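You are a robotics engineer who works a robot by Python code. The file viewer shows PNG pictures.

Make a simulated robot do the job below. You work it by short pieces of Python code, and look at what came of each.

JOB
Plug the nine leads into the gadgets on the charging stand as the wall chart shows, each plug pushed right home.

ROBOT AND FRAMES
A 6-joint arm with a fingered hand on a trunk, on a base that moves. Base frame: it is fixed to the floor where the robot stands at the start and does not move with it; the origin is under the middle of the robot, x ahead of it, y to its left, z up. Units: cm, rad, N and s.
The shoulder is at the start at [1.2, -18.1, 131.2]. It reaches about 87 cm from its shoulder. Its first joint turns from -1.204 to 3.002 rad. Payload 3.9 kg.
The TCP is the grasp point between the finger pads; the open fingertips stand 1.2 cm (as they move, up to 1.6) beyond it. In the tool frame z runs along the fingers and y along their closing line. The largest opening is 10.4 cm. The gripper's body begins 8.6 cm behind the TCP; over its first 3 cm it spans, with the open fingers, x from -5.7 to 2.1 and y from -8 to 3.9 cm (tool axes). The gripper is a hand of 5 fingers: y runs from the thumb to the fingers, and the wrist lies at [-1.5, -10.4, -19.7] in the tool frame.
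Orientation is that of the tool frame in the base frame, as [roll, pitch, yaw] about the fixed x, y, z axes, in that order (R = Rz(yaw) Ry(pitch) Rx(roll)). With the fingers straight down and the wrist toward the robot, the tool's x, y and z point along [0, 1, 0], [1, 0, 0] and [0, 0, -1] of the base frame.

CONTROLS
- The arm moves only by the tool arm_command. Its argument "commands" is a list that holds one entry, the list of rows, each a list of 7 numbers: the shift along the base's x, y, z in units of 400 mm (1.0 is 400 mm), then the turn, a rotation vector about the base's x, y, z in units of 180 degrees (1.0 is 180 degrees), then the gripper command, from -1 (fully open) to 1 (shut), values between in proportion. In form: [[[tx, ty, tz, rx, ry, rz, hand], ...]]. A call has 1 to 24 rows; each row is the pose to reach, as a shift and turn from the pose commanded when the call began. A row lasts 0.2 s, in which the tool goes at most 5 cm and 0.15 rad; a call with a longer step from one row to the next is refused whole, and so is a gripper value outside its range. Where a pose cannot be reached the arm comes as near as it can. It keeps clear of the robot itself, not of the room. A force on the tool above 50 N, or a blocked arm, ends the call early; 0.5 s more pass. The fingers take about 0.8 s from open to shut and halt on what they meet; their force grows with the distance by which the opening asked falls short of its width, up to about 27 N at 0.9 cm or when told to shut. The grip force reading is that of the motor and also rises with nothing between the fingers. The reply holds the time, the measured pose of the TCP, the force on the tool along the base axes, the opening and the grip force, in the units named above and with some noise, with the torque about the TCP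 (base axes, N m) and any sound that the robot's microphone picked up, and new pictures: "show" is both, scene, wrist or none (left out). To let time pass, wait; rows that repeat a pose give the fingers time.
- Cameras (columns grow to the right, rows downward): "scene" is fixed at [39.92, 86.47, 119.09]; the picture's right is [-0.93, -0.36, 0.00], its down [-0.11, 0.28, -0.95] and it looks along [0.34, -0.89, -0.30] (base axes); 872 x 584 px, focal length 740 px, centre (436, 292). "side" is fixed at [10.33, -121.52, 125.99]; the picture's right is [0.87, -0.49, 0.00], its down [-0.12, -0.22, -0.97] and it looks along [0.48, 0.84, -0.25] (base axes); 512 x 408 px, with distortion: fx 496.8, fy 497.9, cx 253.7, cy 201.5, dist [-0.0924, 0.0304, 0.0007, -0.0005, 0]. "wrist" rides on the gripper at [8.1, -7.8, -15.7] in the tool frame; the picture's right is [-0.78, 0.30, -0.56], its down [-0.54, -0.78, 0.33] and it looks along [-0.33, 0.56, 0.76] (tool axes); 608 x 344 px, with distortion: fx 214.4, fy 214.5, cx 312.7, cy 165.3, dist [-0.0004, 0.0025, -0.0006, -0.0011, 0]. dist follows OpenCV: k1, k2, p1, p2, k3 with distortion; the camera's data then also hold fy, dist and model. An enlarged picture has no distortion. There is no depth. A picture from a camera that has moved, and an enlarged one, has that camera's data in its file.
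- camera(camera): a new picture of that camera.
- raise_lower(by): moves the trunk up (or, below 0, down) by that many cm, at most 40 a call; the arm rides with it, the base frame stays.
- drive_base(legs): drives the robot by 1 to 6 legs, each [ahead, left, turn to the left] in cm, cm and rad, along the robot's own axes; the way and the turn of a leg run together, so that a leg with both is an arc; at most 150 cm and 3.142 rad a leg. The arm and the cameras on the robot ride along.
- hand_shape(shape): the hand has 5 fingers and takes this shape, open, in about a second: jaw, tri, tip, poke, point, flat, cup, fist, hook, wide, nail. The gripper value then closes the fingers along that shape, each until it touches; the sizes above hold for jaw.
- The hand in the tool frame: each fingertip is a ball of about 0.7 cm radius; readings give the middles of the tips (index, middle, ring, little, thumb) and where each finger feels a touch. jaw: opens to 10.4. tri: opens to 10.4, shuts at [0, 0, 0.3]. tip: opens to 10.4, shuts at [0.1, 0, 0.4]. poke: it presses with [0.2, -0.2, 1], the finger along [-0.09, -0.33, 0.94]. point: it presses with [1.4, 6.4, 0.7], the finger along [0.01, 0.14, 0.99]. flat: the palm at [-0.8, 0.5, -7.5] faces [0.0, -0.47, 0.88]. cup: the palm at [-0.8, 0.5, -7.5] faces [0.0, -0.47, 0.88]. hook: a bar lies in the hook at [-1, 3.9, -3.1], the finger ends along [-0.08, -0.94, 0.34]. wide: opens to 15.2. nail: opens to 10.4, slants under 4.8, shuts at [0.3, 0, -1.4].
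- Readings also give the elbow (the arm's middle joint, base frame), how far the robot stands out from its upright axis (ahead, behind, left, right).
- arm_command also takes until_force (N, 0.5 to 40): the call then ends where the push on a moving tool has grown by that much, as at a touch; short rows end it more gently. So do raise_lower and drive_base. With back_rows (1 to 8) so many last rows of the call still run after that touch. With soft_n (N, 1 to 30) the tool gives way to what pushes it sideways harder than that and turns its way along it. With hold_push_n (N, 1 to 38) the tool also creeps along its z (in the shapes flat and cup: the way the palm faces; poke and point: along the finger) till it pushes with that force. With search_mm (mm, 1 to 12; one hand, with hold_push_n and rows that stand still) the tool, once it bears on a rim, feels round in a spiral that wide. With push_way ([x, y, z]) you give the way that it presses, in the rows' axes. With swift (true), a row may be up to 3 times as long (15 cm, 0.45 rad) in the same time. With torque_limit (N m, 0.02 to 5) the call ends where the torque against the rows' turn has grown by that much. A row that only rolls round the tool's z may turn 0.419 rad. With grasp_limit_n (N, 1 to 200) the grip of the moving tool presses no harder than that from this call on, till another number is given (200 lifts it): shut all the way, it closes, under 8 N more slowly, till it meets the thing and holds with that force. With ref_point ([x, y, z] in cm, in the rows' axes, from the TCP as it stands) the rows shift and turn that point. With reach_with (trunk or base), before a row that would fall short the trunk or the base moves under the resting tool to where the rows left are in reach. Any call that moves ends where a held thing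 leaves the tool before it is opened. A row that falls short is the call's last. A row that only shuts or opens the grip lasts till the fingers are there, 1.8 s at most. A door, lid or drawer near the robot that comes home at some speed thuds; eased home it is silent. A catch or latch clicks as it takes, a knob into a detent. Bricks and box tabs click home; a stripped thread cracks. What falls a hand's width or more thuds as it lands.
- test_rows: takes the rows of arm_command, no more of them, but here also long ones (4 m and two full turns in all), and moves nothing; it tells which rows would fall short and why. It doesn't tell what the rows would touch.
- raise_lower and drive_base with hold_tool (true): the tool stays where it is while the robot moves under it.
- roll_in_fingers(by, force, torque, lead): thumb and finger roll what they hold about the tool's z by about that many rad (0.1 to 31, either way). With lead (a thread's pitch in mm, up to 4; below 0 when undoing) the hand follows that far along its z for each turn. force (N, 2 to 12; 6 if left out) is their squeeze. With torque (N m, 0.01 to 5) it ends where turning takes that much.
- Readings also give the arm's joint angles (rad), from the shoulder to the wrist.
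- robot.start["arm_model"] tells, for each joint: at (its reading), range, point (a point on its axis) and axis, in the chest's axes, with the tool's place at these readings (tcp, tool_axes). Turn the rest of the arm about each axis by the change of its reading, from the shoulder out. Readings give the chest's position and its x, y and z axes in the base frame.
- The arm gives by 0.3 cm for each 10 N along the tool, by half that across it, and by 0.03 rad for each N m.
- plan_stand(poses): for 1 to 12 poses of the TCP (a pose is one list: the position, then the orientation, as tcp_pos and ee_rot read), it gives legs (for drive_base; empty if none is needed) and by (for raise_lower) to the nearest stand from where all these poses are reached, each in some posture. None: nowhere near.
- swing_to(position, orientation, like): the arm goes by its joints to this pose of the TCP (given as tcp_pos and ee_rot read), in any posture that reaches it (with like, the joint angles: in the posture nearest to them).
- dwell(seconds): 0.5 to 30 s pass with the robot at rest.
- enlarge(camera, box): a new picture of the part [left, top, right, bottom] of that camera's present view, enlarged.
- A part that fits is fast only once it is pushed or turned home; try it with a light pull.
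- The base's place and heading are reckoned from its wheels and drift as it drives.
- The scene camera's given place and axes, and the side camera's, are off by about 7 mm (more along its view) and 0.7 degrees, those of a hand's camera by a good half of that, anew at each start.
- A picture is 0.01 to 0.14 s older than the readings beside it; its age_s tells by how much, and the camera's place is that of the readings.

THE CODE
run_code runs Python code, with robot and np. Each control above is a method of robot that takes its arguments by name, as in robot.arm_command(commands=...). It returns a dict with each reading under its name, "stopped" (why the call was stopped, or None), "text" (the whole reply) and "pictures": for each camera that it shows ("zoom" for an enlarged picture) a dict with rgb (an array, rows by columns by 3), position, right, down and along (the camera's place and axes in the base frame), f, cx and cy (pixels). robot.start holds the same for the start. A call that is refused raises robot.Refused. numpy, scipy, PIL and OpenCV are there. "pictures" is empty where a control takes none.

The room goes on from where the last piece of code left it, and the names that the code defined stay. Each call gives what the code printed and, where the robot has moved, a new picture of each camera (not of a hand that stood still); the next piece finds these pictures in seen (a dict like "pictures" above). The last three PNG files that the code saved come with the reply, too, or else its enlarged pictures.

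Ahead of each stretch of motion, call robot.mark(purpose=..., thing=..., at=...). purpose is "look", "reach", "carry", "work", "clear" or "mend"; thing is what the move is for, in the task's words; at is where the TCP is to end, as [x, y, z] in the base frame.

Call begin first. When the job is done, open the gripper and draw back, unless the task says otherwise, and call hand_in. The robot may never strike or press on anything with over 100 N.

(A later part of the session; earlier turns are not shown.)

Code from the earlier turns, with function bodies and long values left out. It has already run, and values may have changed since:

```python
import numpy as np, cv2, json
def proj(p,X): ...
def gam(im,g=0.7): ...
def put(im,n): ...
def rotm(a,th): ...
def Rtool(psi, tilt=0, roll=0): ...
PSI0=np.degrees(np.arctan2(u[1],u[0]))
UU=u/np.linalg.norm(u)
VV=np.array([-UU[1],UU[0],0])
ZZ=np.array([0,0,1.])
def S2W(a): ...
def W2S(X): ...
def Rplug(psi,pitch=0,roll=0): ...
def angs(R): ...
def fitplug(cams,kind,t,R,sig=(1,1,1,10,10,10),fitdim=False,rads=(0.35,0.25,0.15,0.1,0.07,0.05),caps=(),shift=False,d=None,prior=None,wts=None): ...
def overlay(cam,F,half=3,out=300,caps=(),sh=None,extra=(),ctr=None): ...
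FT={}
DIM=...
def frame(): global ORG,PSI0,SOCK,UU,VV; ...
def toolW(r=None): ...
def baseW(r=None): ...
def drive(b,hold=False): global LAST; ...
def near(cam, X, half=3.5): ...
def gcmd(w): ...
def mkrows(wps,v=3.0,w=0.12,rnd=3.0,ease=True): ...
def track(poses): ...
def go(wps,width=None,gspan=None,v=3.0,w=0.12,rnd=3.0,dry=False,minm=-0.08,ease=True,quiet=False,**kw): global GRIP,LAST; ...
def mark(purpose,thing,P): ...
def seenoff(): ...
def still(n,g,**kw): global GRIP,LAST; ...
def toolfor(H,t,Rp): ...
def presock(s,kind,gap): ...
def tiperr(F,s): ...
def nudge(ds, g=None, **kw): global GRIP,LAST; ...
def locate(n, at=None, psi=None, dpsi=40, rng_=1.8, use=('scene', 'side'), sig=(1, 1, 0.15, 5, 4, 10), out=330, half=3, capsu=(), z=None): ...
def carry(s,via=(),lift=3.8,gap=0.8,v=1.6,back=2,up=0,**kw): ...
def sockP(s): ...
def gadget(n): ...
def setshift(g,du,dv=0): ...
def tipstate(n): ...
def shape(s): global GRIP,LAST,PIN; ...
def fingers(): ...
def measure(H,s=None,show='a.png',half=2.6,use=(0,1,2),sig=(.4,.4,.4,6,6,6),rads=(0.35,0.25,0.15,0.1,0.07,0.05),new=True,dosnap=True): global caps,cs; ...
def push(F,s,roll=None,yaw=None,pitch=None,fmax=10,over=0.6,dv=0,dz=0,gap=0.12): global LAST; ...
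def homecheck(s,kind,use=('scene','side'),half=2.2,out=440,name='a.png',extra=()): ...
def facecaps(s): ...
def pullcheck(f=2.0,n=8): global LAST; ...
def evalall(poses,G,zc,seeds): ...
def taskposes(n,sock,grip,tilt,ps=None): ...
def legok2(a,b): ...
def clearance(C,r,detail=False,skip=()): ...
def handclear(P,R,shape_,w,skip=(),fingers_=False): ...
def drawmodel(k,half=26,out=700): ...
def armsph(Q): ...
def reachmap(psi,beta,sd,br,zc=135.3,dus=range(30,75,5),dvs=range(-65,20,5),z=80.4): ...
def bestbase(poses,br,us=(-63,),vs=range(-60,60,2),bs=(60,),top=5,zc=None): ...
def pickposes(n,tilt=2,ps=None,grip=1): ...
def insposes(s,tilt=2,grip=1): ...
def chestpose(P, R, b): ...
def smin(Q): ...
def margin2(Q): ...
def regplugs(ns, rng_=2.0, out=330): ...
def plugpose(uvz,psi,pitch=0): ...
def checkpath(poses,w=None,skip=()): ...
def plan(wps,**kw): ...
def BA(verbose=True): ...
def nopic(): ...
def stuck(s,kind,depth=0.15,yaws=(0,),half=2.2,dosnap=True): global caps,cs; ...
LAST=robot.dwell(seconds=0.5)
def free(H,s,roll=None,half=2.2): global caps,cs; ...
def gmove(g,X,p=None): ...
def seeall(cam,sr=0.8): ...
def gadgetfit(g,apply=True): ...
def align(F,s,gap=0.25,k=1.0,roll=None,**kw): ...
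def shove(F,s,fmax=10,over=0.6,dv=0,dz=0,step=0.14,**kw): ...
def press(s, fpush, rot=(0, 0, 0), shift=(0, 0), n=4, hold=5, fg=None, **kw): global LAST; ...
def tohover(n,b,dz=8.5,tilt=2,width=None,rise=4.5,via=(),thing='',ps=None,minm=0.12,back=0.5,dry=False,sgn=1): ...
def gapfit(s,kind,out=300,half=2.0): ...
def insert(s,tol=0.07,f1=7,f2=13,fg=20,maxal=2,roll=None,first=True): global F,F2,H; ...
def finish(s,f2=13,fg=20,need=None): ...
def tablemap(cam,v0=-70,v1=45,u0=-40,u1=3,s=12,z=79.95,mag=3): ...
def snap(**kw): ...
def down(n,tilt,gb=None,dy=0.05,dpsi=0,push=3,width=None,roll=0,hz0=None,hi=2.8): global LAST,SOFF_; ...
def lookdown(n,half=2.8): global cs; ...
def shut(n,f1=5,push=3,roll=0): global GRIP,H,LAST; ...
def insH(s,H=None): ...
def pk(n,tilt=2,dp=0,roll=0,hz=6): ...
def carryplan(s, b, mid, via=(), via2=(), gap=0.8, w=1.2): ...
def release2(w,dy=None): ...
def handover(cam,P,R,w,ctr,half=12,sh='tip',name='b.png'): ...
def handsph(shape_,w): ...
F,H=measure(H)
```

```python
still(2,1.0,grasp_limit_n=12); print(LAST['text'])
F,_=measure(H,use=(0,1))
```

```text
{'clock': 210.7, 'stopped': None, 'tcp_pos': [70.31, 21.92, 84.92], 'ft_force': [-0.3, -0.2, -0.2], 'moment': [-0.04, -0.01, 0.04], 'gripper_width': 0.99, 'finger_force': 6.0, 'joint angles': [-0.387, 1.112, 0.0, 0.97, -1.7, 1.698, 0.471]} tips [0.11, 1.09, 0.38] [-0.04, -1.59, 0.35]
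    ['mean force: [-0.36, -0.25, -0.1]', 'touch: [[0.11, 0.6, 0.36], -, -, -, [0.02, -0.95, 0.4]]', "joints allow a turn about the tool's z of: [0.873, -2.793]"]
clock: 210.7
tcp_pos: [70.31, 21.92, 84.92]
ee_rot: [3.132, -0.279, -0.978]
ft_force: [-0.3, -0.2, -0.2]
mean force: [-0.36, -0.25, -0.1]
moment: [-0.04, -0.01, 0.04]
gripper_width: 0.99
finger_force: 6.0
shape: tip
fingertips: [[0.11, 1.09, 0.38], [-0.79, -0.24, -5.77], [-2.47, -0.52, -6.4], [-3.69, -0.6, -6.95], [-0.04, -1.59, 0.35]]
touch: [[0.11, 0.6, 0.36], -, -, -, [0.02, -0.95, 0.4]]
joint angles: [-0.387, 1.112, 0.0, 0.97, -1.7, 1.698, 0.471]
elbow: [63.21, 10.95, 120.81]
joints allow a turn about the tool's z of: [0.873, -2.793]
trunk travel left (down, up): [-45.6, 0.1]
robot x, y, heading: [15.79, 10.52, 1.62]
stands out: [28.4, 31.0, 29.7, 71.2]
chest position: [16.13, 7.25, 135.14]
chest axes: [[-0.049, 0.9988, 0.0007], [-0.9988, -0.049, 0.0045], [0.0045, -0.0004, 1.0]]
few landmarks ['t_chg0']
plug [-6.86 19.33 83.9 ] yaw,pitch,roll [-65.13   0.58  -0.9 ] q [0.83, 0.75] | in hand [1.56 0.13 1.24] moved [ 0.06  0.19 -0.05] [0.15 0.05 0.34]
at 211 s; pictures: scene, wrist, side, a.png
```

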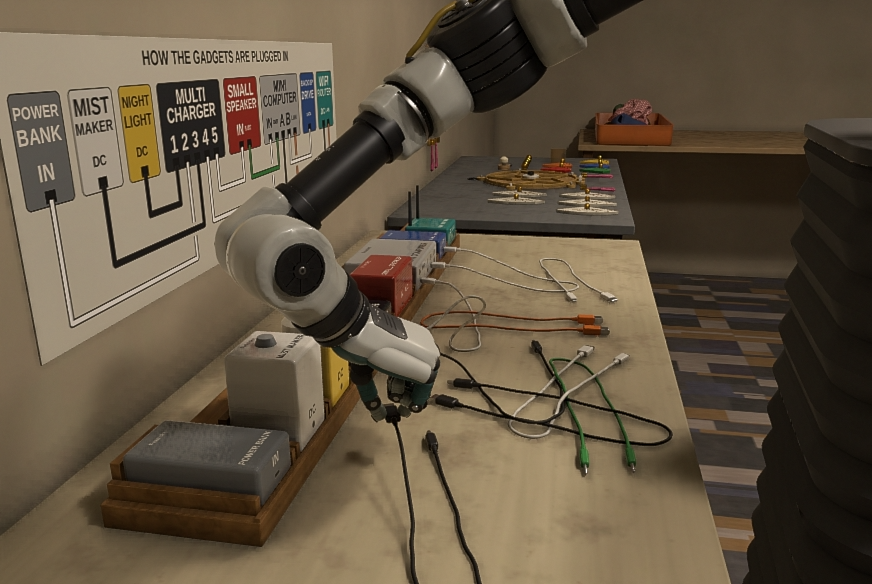

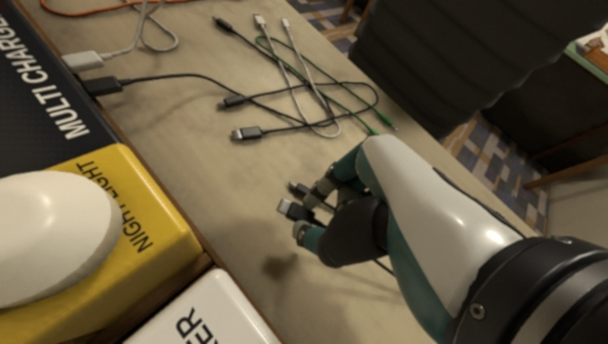

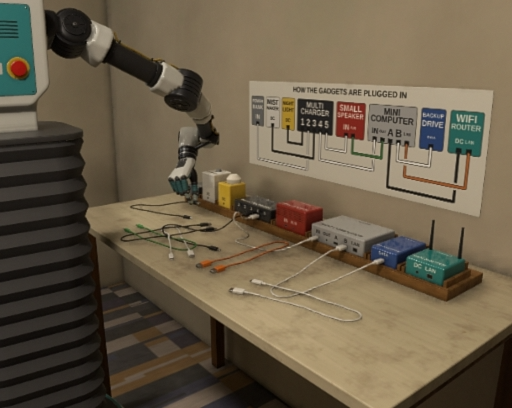

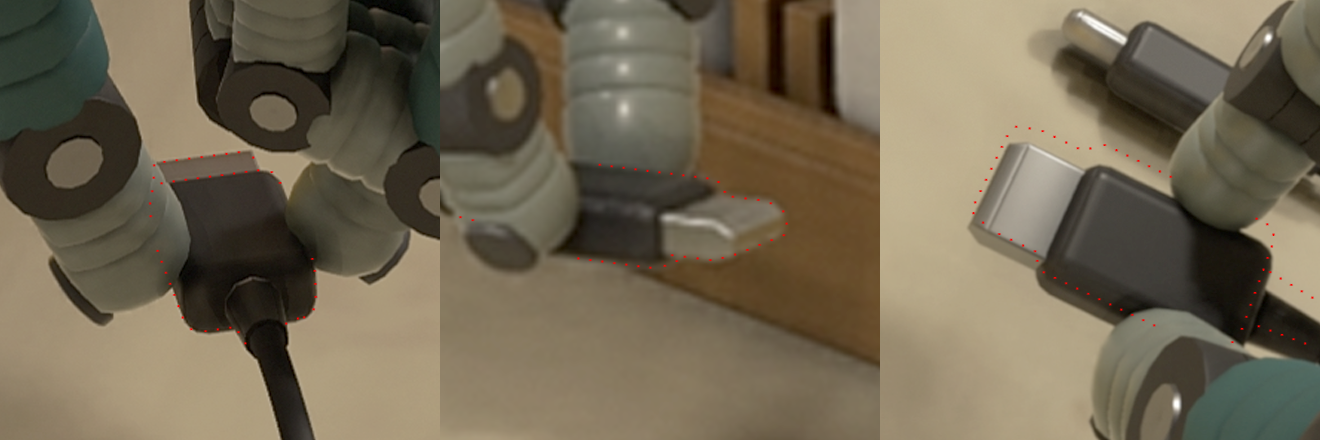

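```python
still(2,gcmd(0.55),grasp_limit_n=11)
F,_=measure(H,use=(0,1))
```

```text
{'clock': 211.3, 'stopped': None, 'tcp_pos': [70.3, 21.92, 84.91], 'ft_force': [0.5, 0.7, -0.6], 'moment': [0.03, 0.02, -0.03], 'gripper_width': 0.99, 'finger_force': 4.7, 'joint angles': [-0.387, 1.112, 0.0, 0.97, -1.7, 1.698, 0.471]} tips [0.11, 1.09, 0.38] [-0.04, -1.59, 0.35]
    ['mean force: [0.12, 0.04, -0.07]', 'touch: [[0.07, 0.64, 0.42], -, -, -, [0.04, -1.01, 0.42]]', "joints allow a turn about the tool's z of: [0.873, -2.793]"]
few landmarks ['t_chg0']
plug [-6.88 19.35 83.9 ] yaw,pitch,roll [-65.21   0.69  -0.81] q [0.8, 0.79] | in hand [1.54 0.13 1.24] moved [ 0.04  0.19 -0.05] [ 0.25 -0.08  0.25]
at 211 s; pictures: scene, wrist, side, a.png
```

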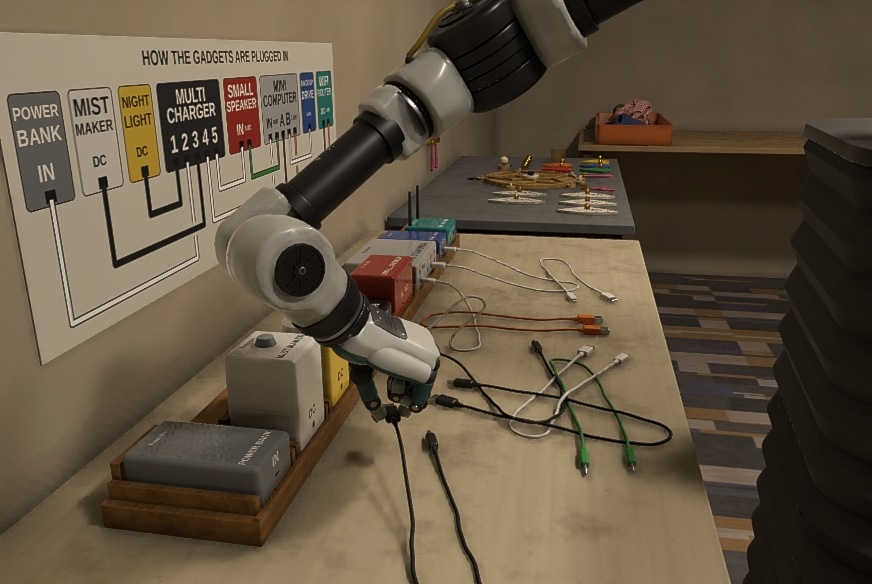

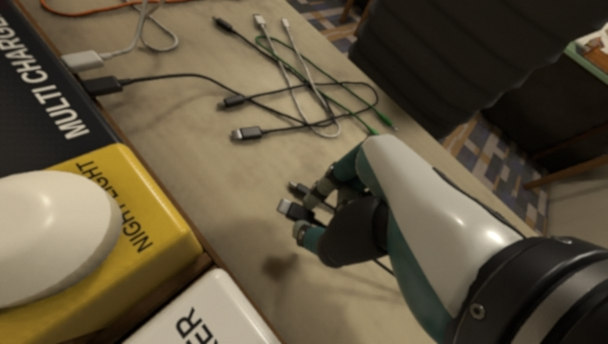

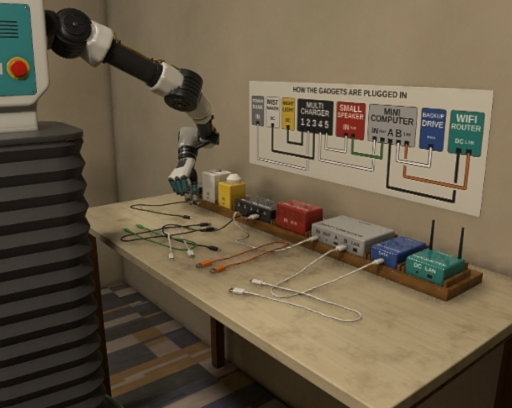

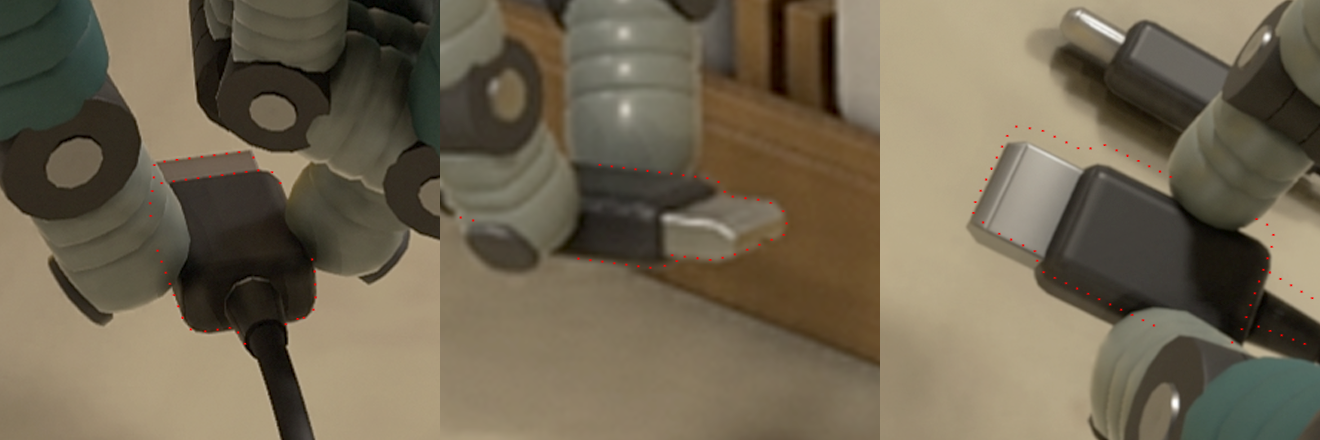

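```python
H['t']=np.array([1.55,-0.21,1.2])
def drivecheck(P,R,bb,w=1.2,q=None):
    c=baseW(); out=[]
    for a in np.linspace(0,1,25):
        b=c+(bb-c)*a; D=rotm(ZZ,b[2]-c[2]); P2=np.r_[b[:2],0]+D@(P-np.r_[c[:2],0]); out.append(handclear(P2,D@R,LAST['shape'],w)[:2]+(np.round(W2S(P2),1).tolist(),))
    print('   drive clear',min(out),'| mid',out[12][2],'end',out[-1][2])
w1,w2,bb=carryplan('A',(-65.5,-23.5,69),((-10,-31,88.3),-62),via2=[((-6,-34,85.2),-8)])
drivecheck(*w1[-1],bb); nopic()
```

```text
before the drive the plug is at [-7.89 25.16 88.3 ]
   rows 6 margin 0.18 at 5 arm clear 6.0 hand clear (4.26, 1, [0.6, -3.3, -7.7]) at 0 end q [-0.32  1.16  1.24 -1.86  1.82  0.42]
whole margin 0.19 at 4 of 17 end 0.52 [-0.55  1.23  1.32 -2.34  1.38 -0.37]
   drive clear (6.81, 18, [-9.6, 0.7, 89.0]) | mid [-9.6, -1.6, 89.0] end [-11.1, -29.6, 89.0]
at 211 s; pictures: z.png
```

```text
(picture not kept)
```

```python
w1,w2,bb=carryplan('A',(-65.5,-23,69),((-10.5,-34,88.0),-62),via2=[((-6,-34.2,85.2),-8)])
drivecheck(*w1[-1],bb)
go(w1,v=1.6,w=0.11,quiet=True); assert not LAST['stopped']
drive(bb)
F,H2=measure(H)
```

```text
before the drive the plug is at [-7.34 21.67 88.  ]
   rows 5 margin 0.29 at 0 arm clear 6.0 hand clear (4.29, 1, [0.6, -3.3, -7.7]) at 0 end q [-0.54  1.27  1.28 -1.69  1.65  0.42]
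whole margin 0.29 at 0 of 16 end 0.54 [-0.58  1.25  1.32 -2.32  1.36 -0.36]
   drive clear (6.46, 18, [-9.4, -0.3, 88.7]) | mid [-9.6, -4.9, 88.7] end [-11.6, -32.6, 88.7]
   off target [ 0.02 -0.07  0.1 ] [ 0.13  0.08 -0.13]
{'clock': 216.0, 'stopped': None, 'tcp_pos': [72.5, -30.64, 89.44], 'ft_force': [-0.4, -0.4, -0.5], 'moment': [0.03, -0.01, 0.03], 'gripper_width': 0.98, 'finger_force': 5.2, 'joint angles': [-0.583, 1.306, 0.0, 1.297, -1.644, 1.62, 0.436]} tips [0.11, 1.09, 0.38] [-0.04, -1.59, 0.35]
    ['touch: [[0.03, 0.62, 0.4], -, -, -, [0.09, -0.98, 0.37]]']
base [-66.11 -21.93] 69.4
landmarks 9 err mrad [0.28 4.65] base [-66.68 -22.02] 69.0 n [-0.    0.    0.01] [ 0.03  0.04 -0.  ]
plug [-11.38 -33.6   88.14] yaw,pitch,roll [-62.83   0.85  -0.83] q [0.85, 0.86, 0.86] | in hand [ 1.51 -0.09  1.26] moved [-0.04  0.12  0.06] [-0.68 -1.17 -0.46]
at 216 s; pictures: scene, wrist, side, a.png
```

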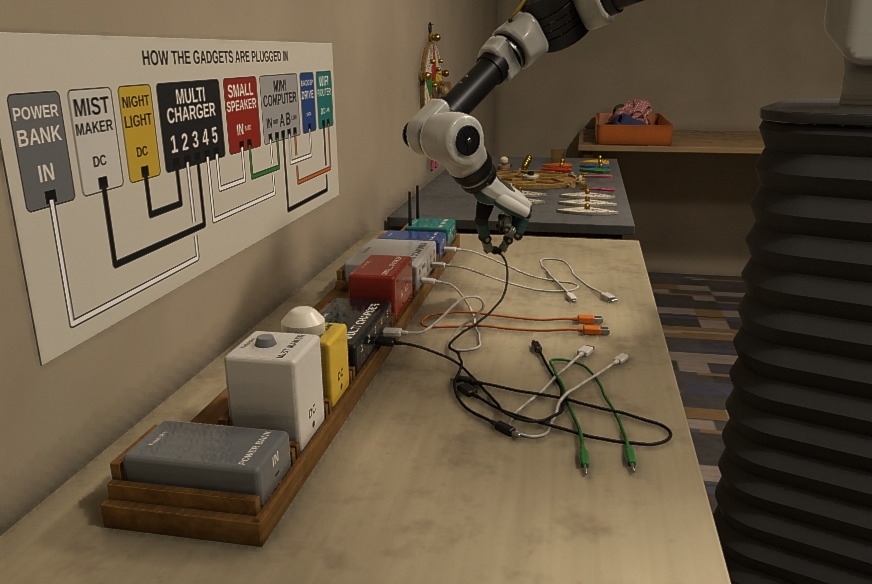

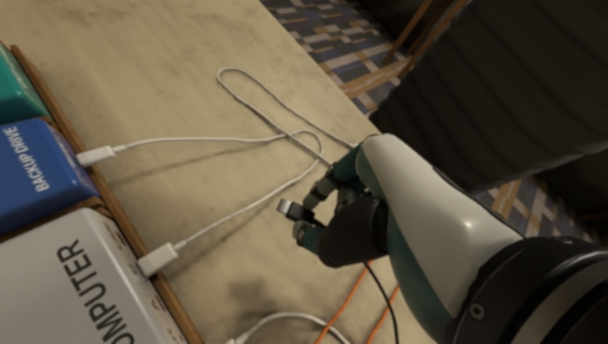

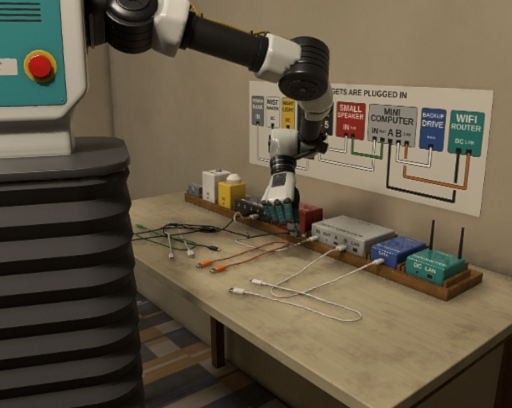

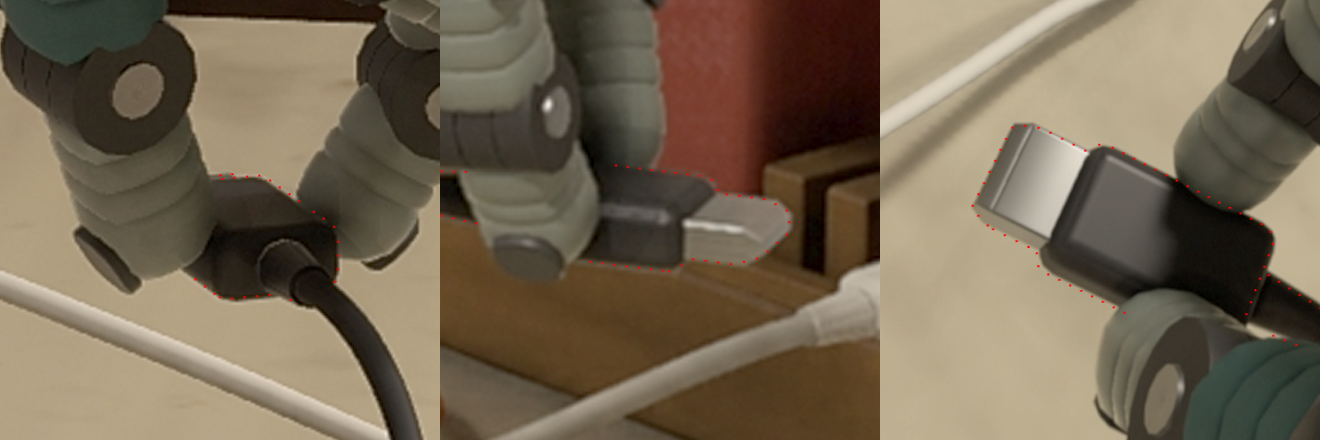

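```python
H=H2
c=near('scene',S2W([-18,6,80]),12); im2=gam(c['rgb'],0.6); put(cv2.resize(im2,None,fx=1200/im2.shape[1],fy=1200/im2.shape[1]),'b.png')
put(tablemap('scene',v0=-35,v1=30,u0=-40,u1=0,s=20,mag=5),'a.png')
```

```text
at 216 s; pictures: b.png, a.png
```

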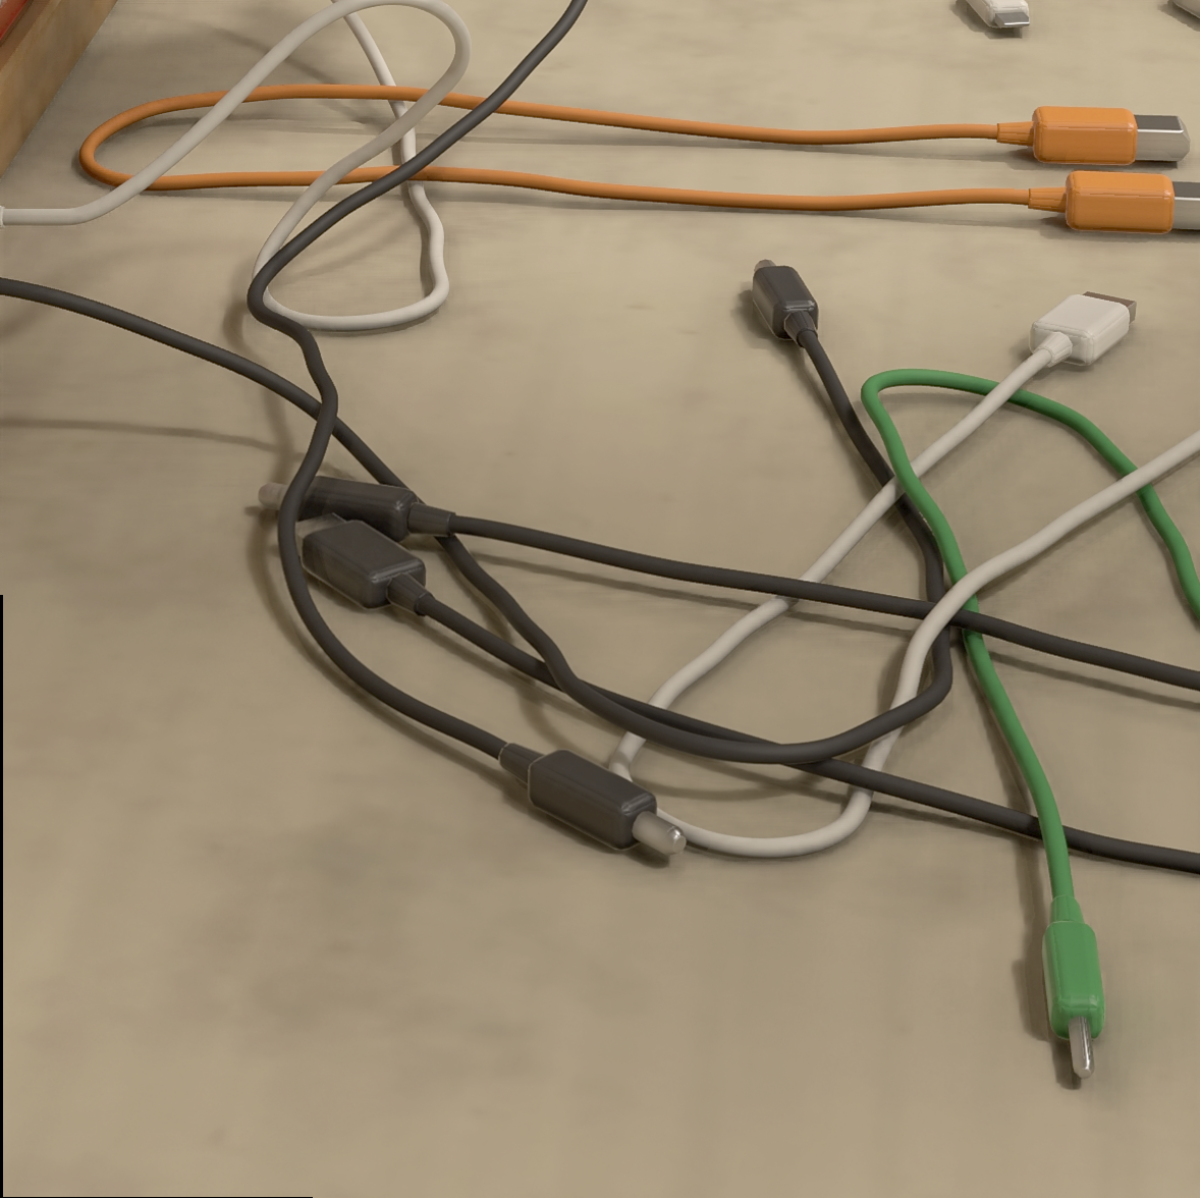

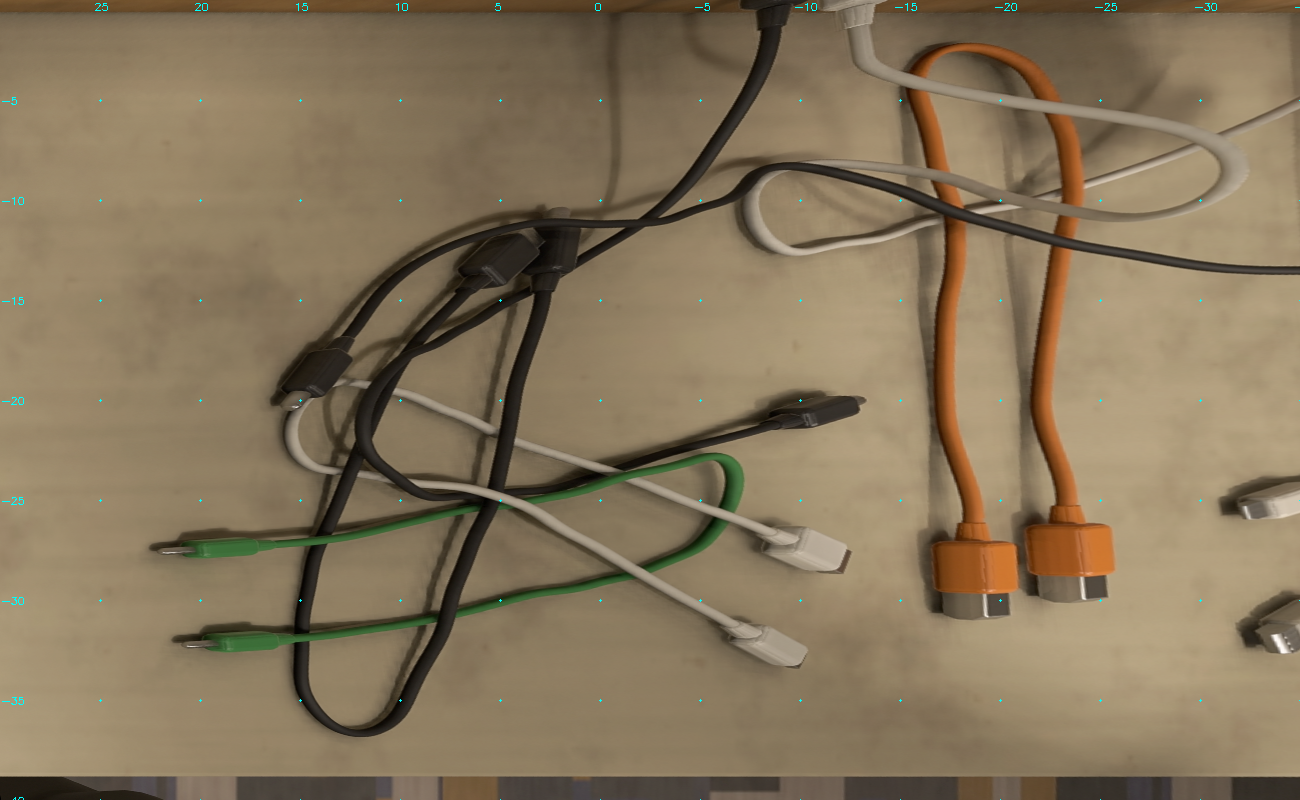

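```python
gadgetfit('pc'); so=seenoff(); print(so)
w2=[plugpose((-6.5,-34,85.2),-10),toolfor(H,presock('A','A',0.8),Rplug(PSI0))]; w2=[(P-so,R) for P,R in w2]
plan(w2,w=1.0)
go(w2,v=1.5,w=0.11,quiet=True); assert not LAST['stopped']
F,H=free(H,'A')
```

```text
pc shift [-0.02 -0.08] deg 0.48 seen [10, 13] res 1.1
[-0.08 -0.1  -0.1 ]
   rows 12 margin 0.37 at 1 arm clear 13.0 hand clear (0.57, 14, [0.0, 1.2, 0.4]) at 11 end q [-0.67  1.3   1.36 -2.25  1.31 -0.32]
   off target [-0.02  0.05  0.04] [-0.07 -0.25 -0.17]
landmarks 11 err mrad [0.17 0.35] base [-66.72 -22.03] 68.9 n [ 0.06 -0.01  0.01] [0.03 0.04 0.04]
TIP u,v,z [-0.78 -0.12  0.03] yaw,pitch,roll [-0.97  1.01 -2.21] q [0.93, 0.8, 0.78] | in hand [ 1.51 -0.04  1.25] [ -4.05 -13.35  -4.48]
at 220 s; pictures: scene, wrist, side, a.png
```

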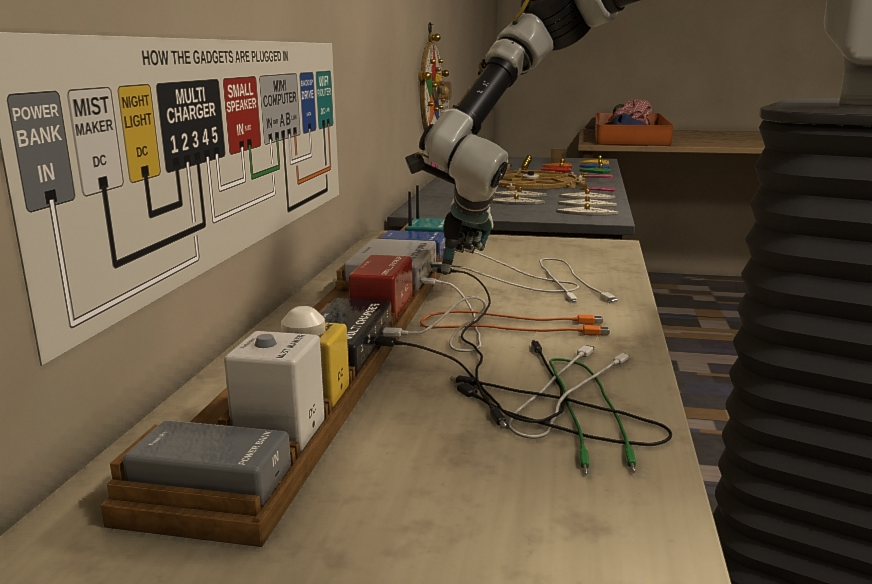

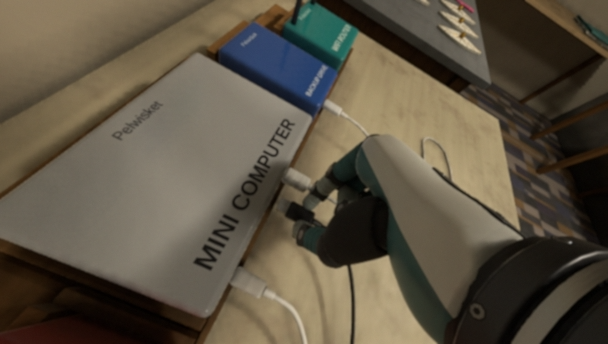

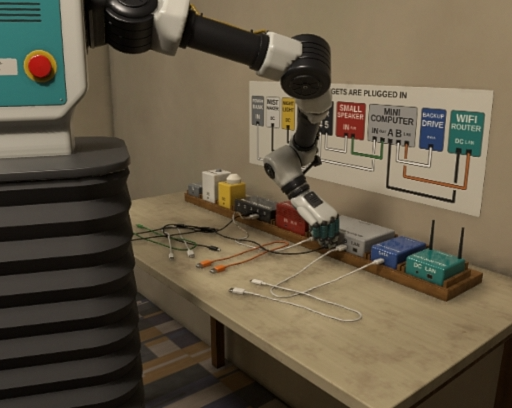

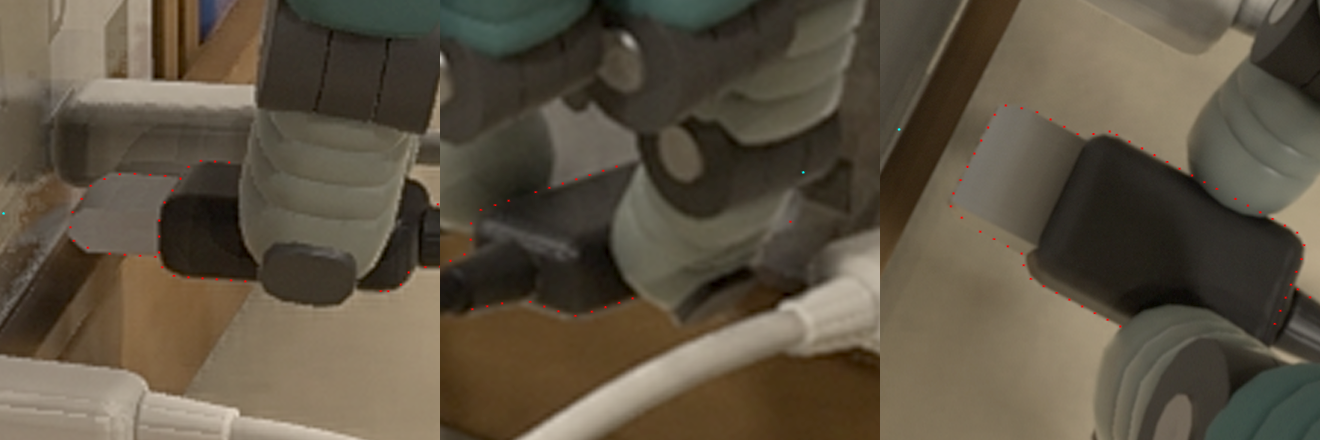

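```python
mark('work','push the black USB-A plug into computer A',toolW()[0]+UU*1.7)
align(F,'A',0.25,k=0.85); F,H=free(H,'A')
```

```text
off target [-0.01  0.02 -0.19] [-0.02 -0.05 -0.17]
landmarks 11 err mrad [0.14 0.26] base [-66.68 -22.03] 68.9 n [ 0.   -0.07  0.01] [ 0.03 -0.03  0.02]
TIP u,v,z [-0.25  0.06  0.06] yaw,pitch,roll [-0.16  0.77 -1.09] q [0.92, 0.82, 0.77] | in hand [ 1.53 -0.03  1.24] [ -3.84 -12.66  -5.35]
at 221 s; pictures: scene, wrist, side, a.png
```

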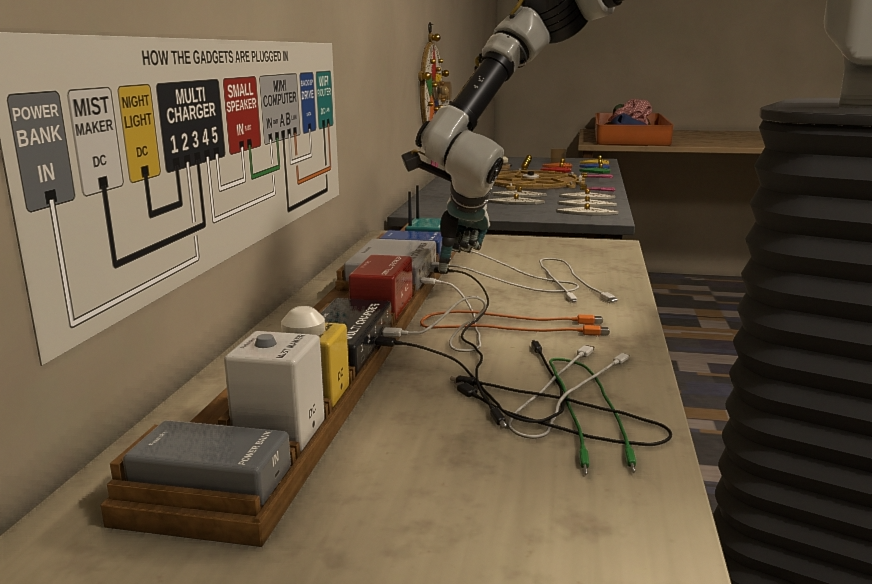

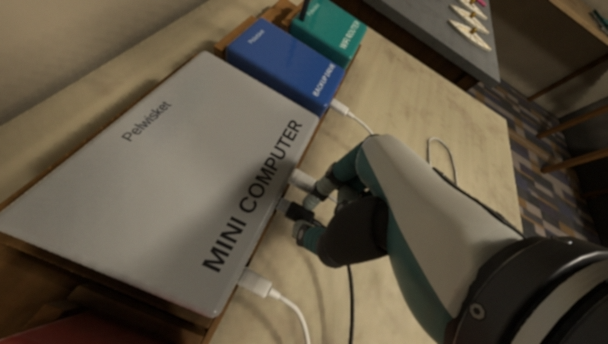

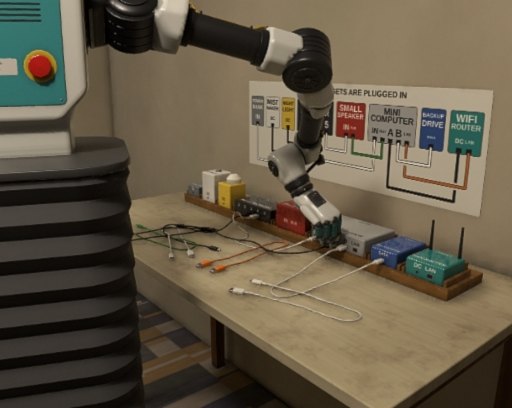

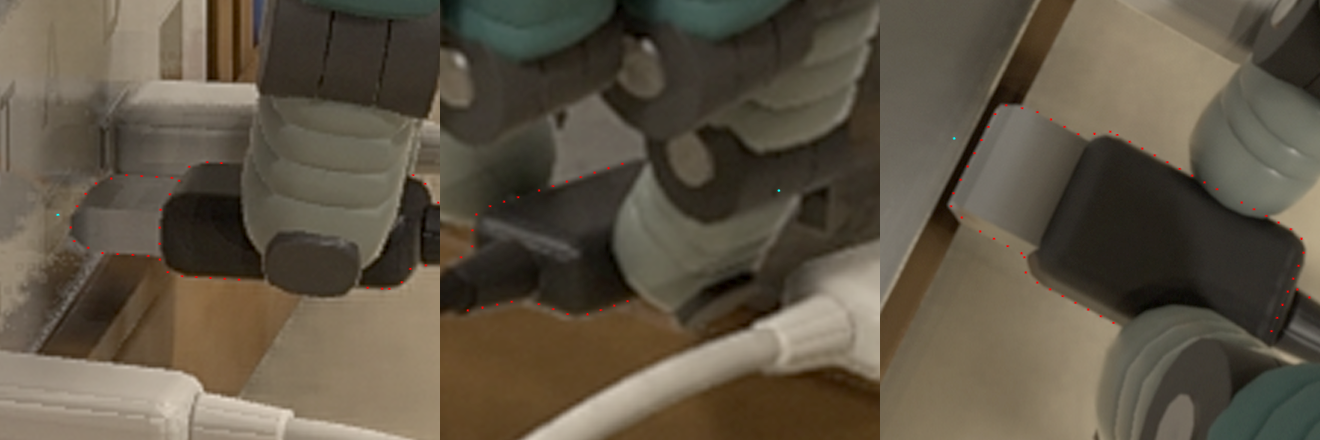

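```python
r=shove(F,'A',fmax=4,over=0.0,dv=0.02); print(r)
gadgetfit('pc'); F2=stuck('A','A',yaws=(-4,0,4),depth=0.4)
```

```text
tcp [ -2.29 -34.24  84.33] force u,v,z [-0.71 -0.01  0.1 ] width 0.71 grip 9.9 stopped in row 8: the force on the tool changed by as much as was asked; the commanded pose now lies on the row's line, as far along as the tool got []
tool from home u,v,z [-0.56 -0.02 -0.07]
False
pc shift [ 0.02 -0.07] deg 0.49 seen [6, 5] res 0.9
landmarks 11 err mrad [0.19 0.29] base [-66.68 -22.08] 68.9 n [ 0.03 -0.05  0.1 ] [ 0.08 -0.07 -0.1 ]
shoulder [-0.41  0.11 -0.05] yaw,pitch,roll [-11.74   0.05  10.33] [0.31, 0.48, 0.21] tip [ 0.5  -0.08 -0.05] in hand [ 1.68 -0.13  1.23] tips [0.15, 0.38, 0.16] [0.21, -0.74, 0.08]
at 224 s; pictures: scene, wrist, side, a.png
```

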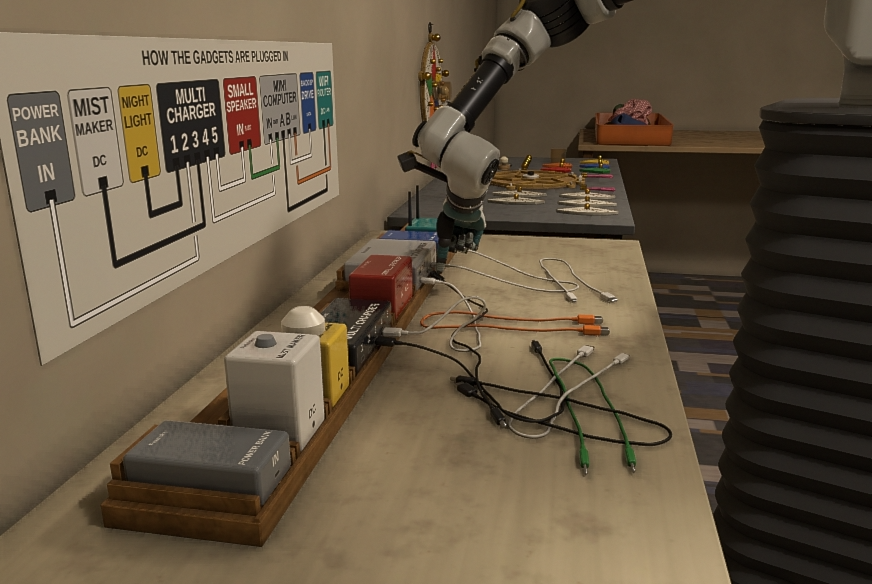

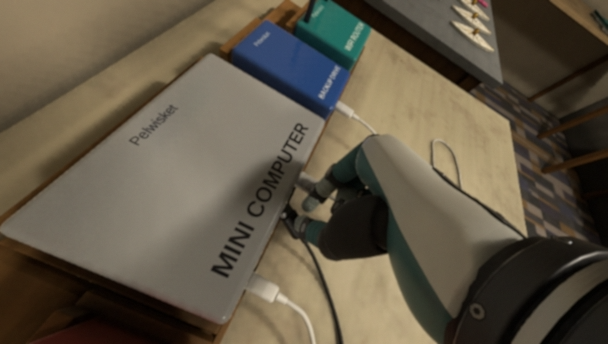

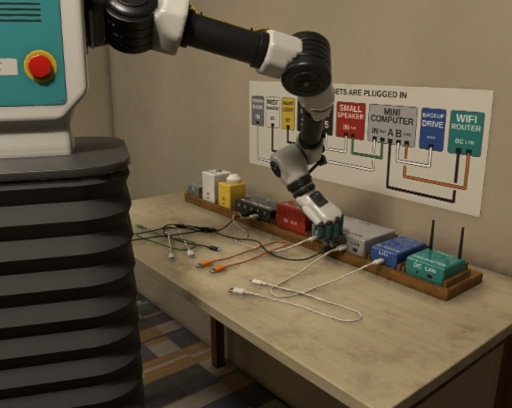

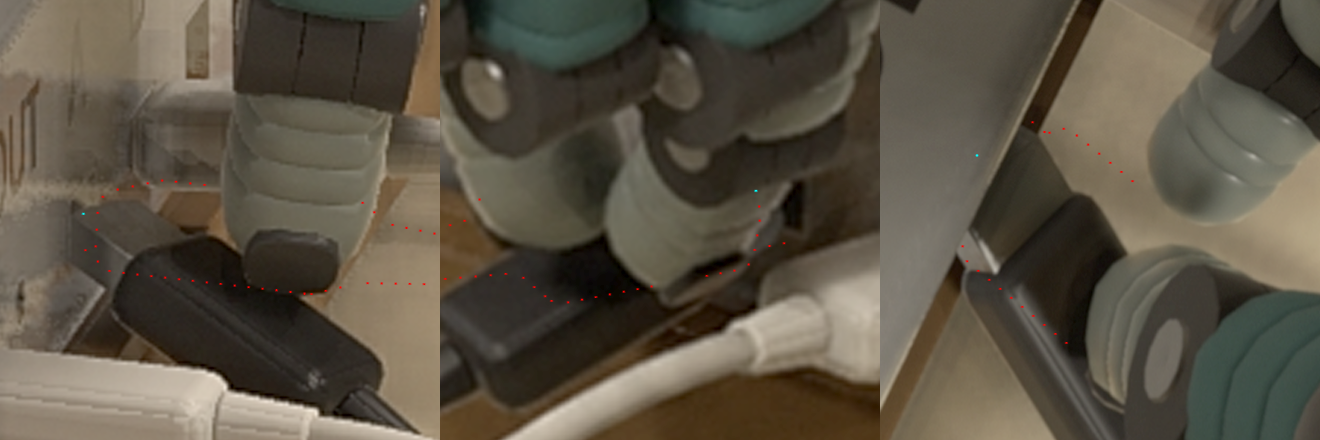

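```python
X=SOCK['A']-UU*1.6-ZZ*0.7; cs=[near('scene',X,4.2),near('side',X,4.2),near('wrist',X,4.2)]; caps=fingers()+facecaps('A'); res=[]
for y in(-30,-20,-10):
    for p in(20,30,40):
        for r_ in(-10,10):
            R=Rplug(PSI0+y,p,r_); t=SOCK['A']+UU*0.1-R[:,0]*0.92
            Fx=fitplug(cs,'A',t,R,sig=np.array((.6,.6,.6,12,12,15)),caps=caps,shift=0.015,rads=(0.35,0.25,0.15,0.1,0.07,0.05)); res.append(Fx)
res.sort(key=lambda f:-sum(f['q']))
for Fx in res[:4]: print(W2S(Fx['t'])-W2S(SOCK['A']),angs(Fx['R'])-[PSI0,0,0],Fx['q'],tiperr(Fx,'A'))
Fh=res[0]; put(np.hstack([overlay(c,Fh,3.2,440,caps=caps,ctr=X,extra=[SOCK['A'][None]]) for c in cs]),'a.png')
put(np.hstack([cv2.resize(gam(near(k,X-UU*1.5,7)['rgb'],0.7),(650,650)) for k in('scene','side')]),'b.png')
```

```text
[-0.79  0.37 -0.38] [-21.6   26.6    6.76] [0.77, 0.61, 0.82] [-0.02  0.07  0.03]
[-0.79  0.37 -0.38] [-21.45  27.19   4.65] [0.72, 0.65, 0.82] [-0.03  0.07  0.04]
[-0.79  0.37 -0.39] [-21.61  26.6    6.57] [0.76, 0.61, 0.82] [-0.02  0.07  0.03]
[-0.79  0.37 -0.38] [-21.6   26.6    6.81] [0.77, 0.6, 0.82] [-0.02  0.07  0.03]
at 224 s; pictures: a.png, b.png
```

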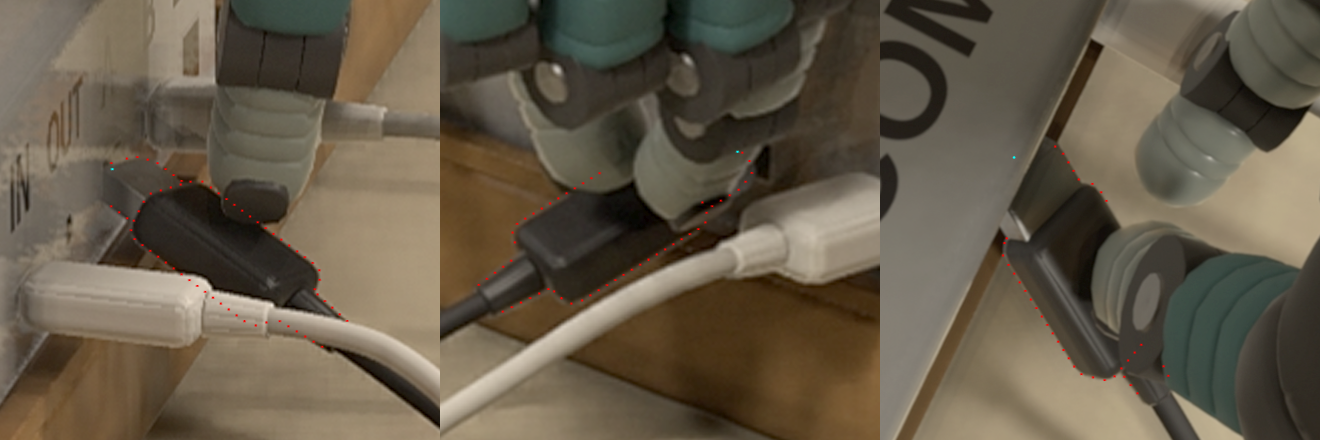

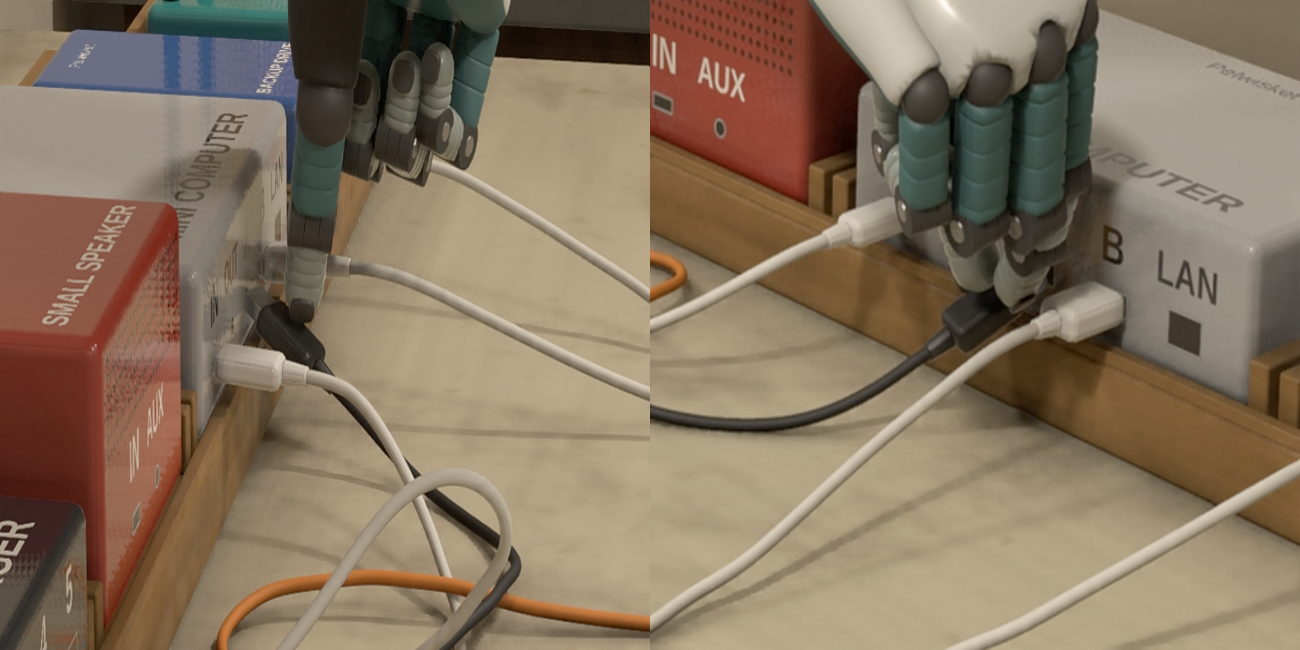

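```python
def plugdist(Fp,C,r):
    d=DIM[Fp['kind']]; L=(C-Fp['t'])@Fp['R']; lo=np.array([-d[0],-d[1]/2,-d[2]/2]); hi=np.array([0,d[1]/2,d[2]/2])
    return np.linalg.norm(np.maximum(np.maximum(lo-L,L-hi),0),axis=-1)-r
so=seenoff(); a=angs(Fh['R']); Rg_=Rtool(a[0],25,3); G=Fh['t']-Fh['R'][:,0]*1.65
Pg=G-Rg_@np.array([0.03,0,0.36]); P0,R0=toolW()
wps=[(P0+ZZ*0.35+VV*0.2,R0),(Pg-Rg_[:,2]*1.9-so,Rg_),(Pg-so,Rg_)]
poses=mkrows(wps,0.5,0.08,0.5); ms,qs=track(poses); print(len(poses),ms.round(2))
for P,R,ix in poses:
    w=np.interp(ix,[0.6,1.8],[0,2.35]); S=handsph('tip',w); C=S[:,:3]@R.T+P+so
    print(round(ix,2),round(w,2),'plug',plugdist(Fh,C,S[:,3]).min().round(2),handclear(P+so,R,'tip',w,fingers_=True))
c=near('side',SOCK['A']-UU*0.5-ZZ*1.5,5); im=np.ascontiguousarray(gam(c['rgb'],0.7))
for u_,z_,col in((-0.5,82.5,(255,0,0)),(-0.5,79.67,(0,255,0))):
    for p in proj(c,[S2W([u_,v,z_]) for v in np.arange(-40,-28,0.4)]): cv2.circle(im,(int(p[0]),int(p[1])),1,col,-1)
c2=near('scene',SOCK['A']-UU*0.5-ZZ*1.5,5); im2=np.ascontiguousarray(gam(c2['rgb'],0.7))
for u_,z_,col in((-0.5,82.5,(255,0,0)),(-0.5,79.67,(0,255,0))):
    for p in proj(c2,[S2W([u_,v,z_]) for v in np.arange(-45,-20,0.8)]): cv2.circle(im2,(int(p[0]),int(p[1])),1,col,-1)
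put(np.hstack([cv2.resize(x,(650,650)) for x in(im2,im)]),'a.png')
```

```text
13 [0.46 0.47 0.53 0.58 0.55 0.5  0.46 0.41 0.41 0.41 0.39 0.38 0.38]
0.47 0.0 plug 0.42 (0.65, 14, [0.0, 1.1, -0.3])
1.06 0.89 plug 0.65 (0.54, 14, [0.0, 1.6, -0.3])
1.21 1.19 plug 0.66 (0.55, 14, [0.0, 1.7, -0.3])
1.36 1.49 plug 0.7 (0.59, 14, [0.0, 1.9, -0.3])
1.52 1.79 plug 0.79 (0.7, 14, [0.0, 2.0, -0.3])
1.67 2.1 plug 0.91 (0.83, 14, [0.0, 1.7, 0.4])
1.82 2.35 plug 1.05 (1.0, 14, [0.0, 1.9, 0.4])
1.98 2.35 plug 1.1 (1.28, 14, [0.0, 1.9, 0.4])
2.26 2.35 plug 0.77 (1.19, 14, [0.0, 1.9, 0.4])
2.51 2.35 plug 0.52 (0.88, 12, [0.0, -2.0, 0.3])
2.76 2.35 plug 0.39 (0.49, 12, [0.0, -2.0, 0.3])
2.92 2.35 plug 0.39 (0.26, 12, [0.0, -2.0, 0.3])
3.0 2.35 plug 0.38 (0.16, 12, [0.0, -2.0, 0.3])
at 224 s; pictures: a.png
```

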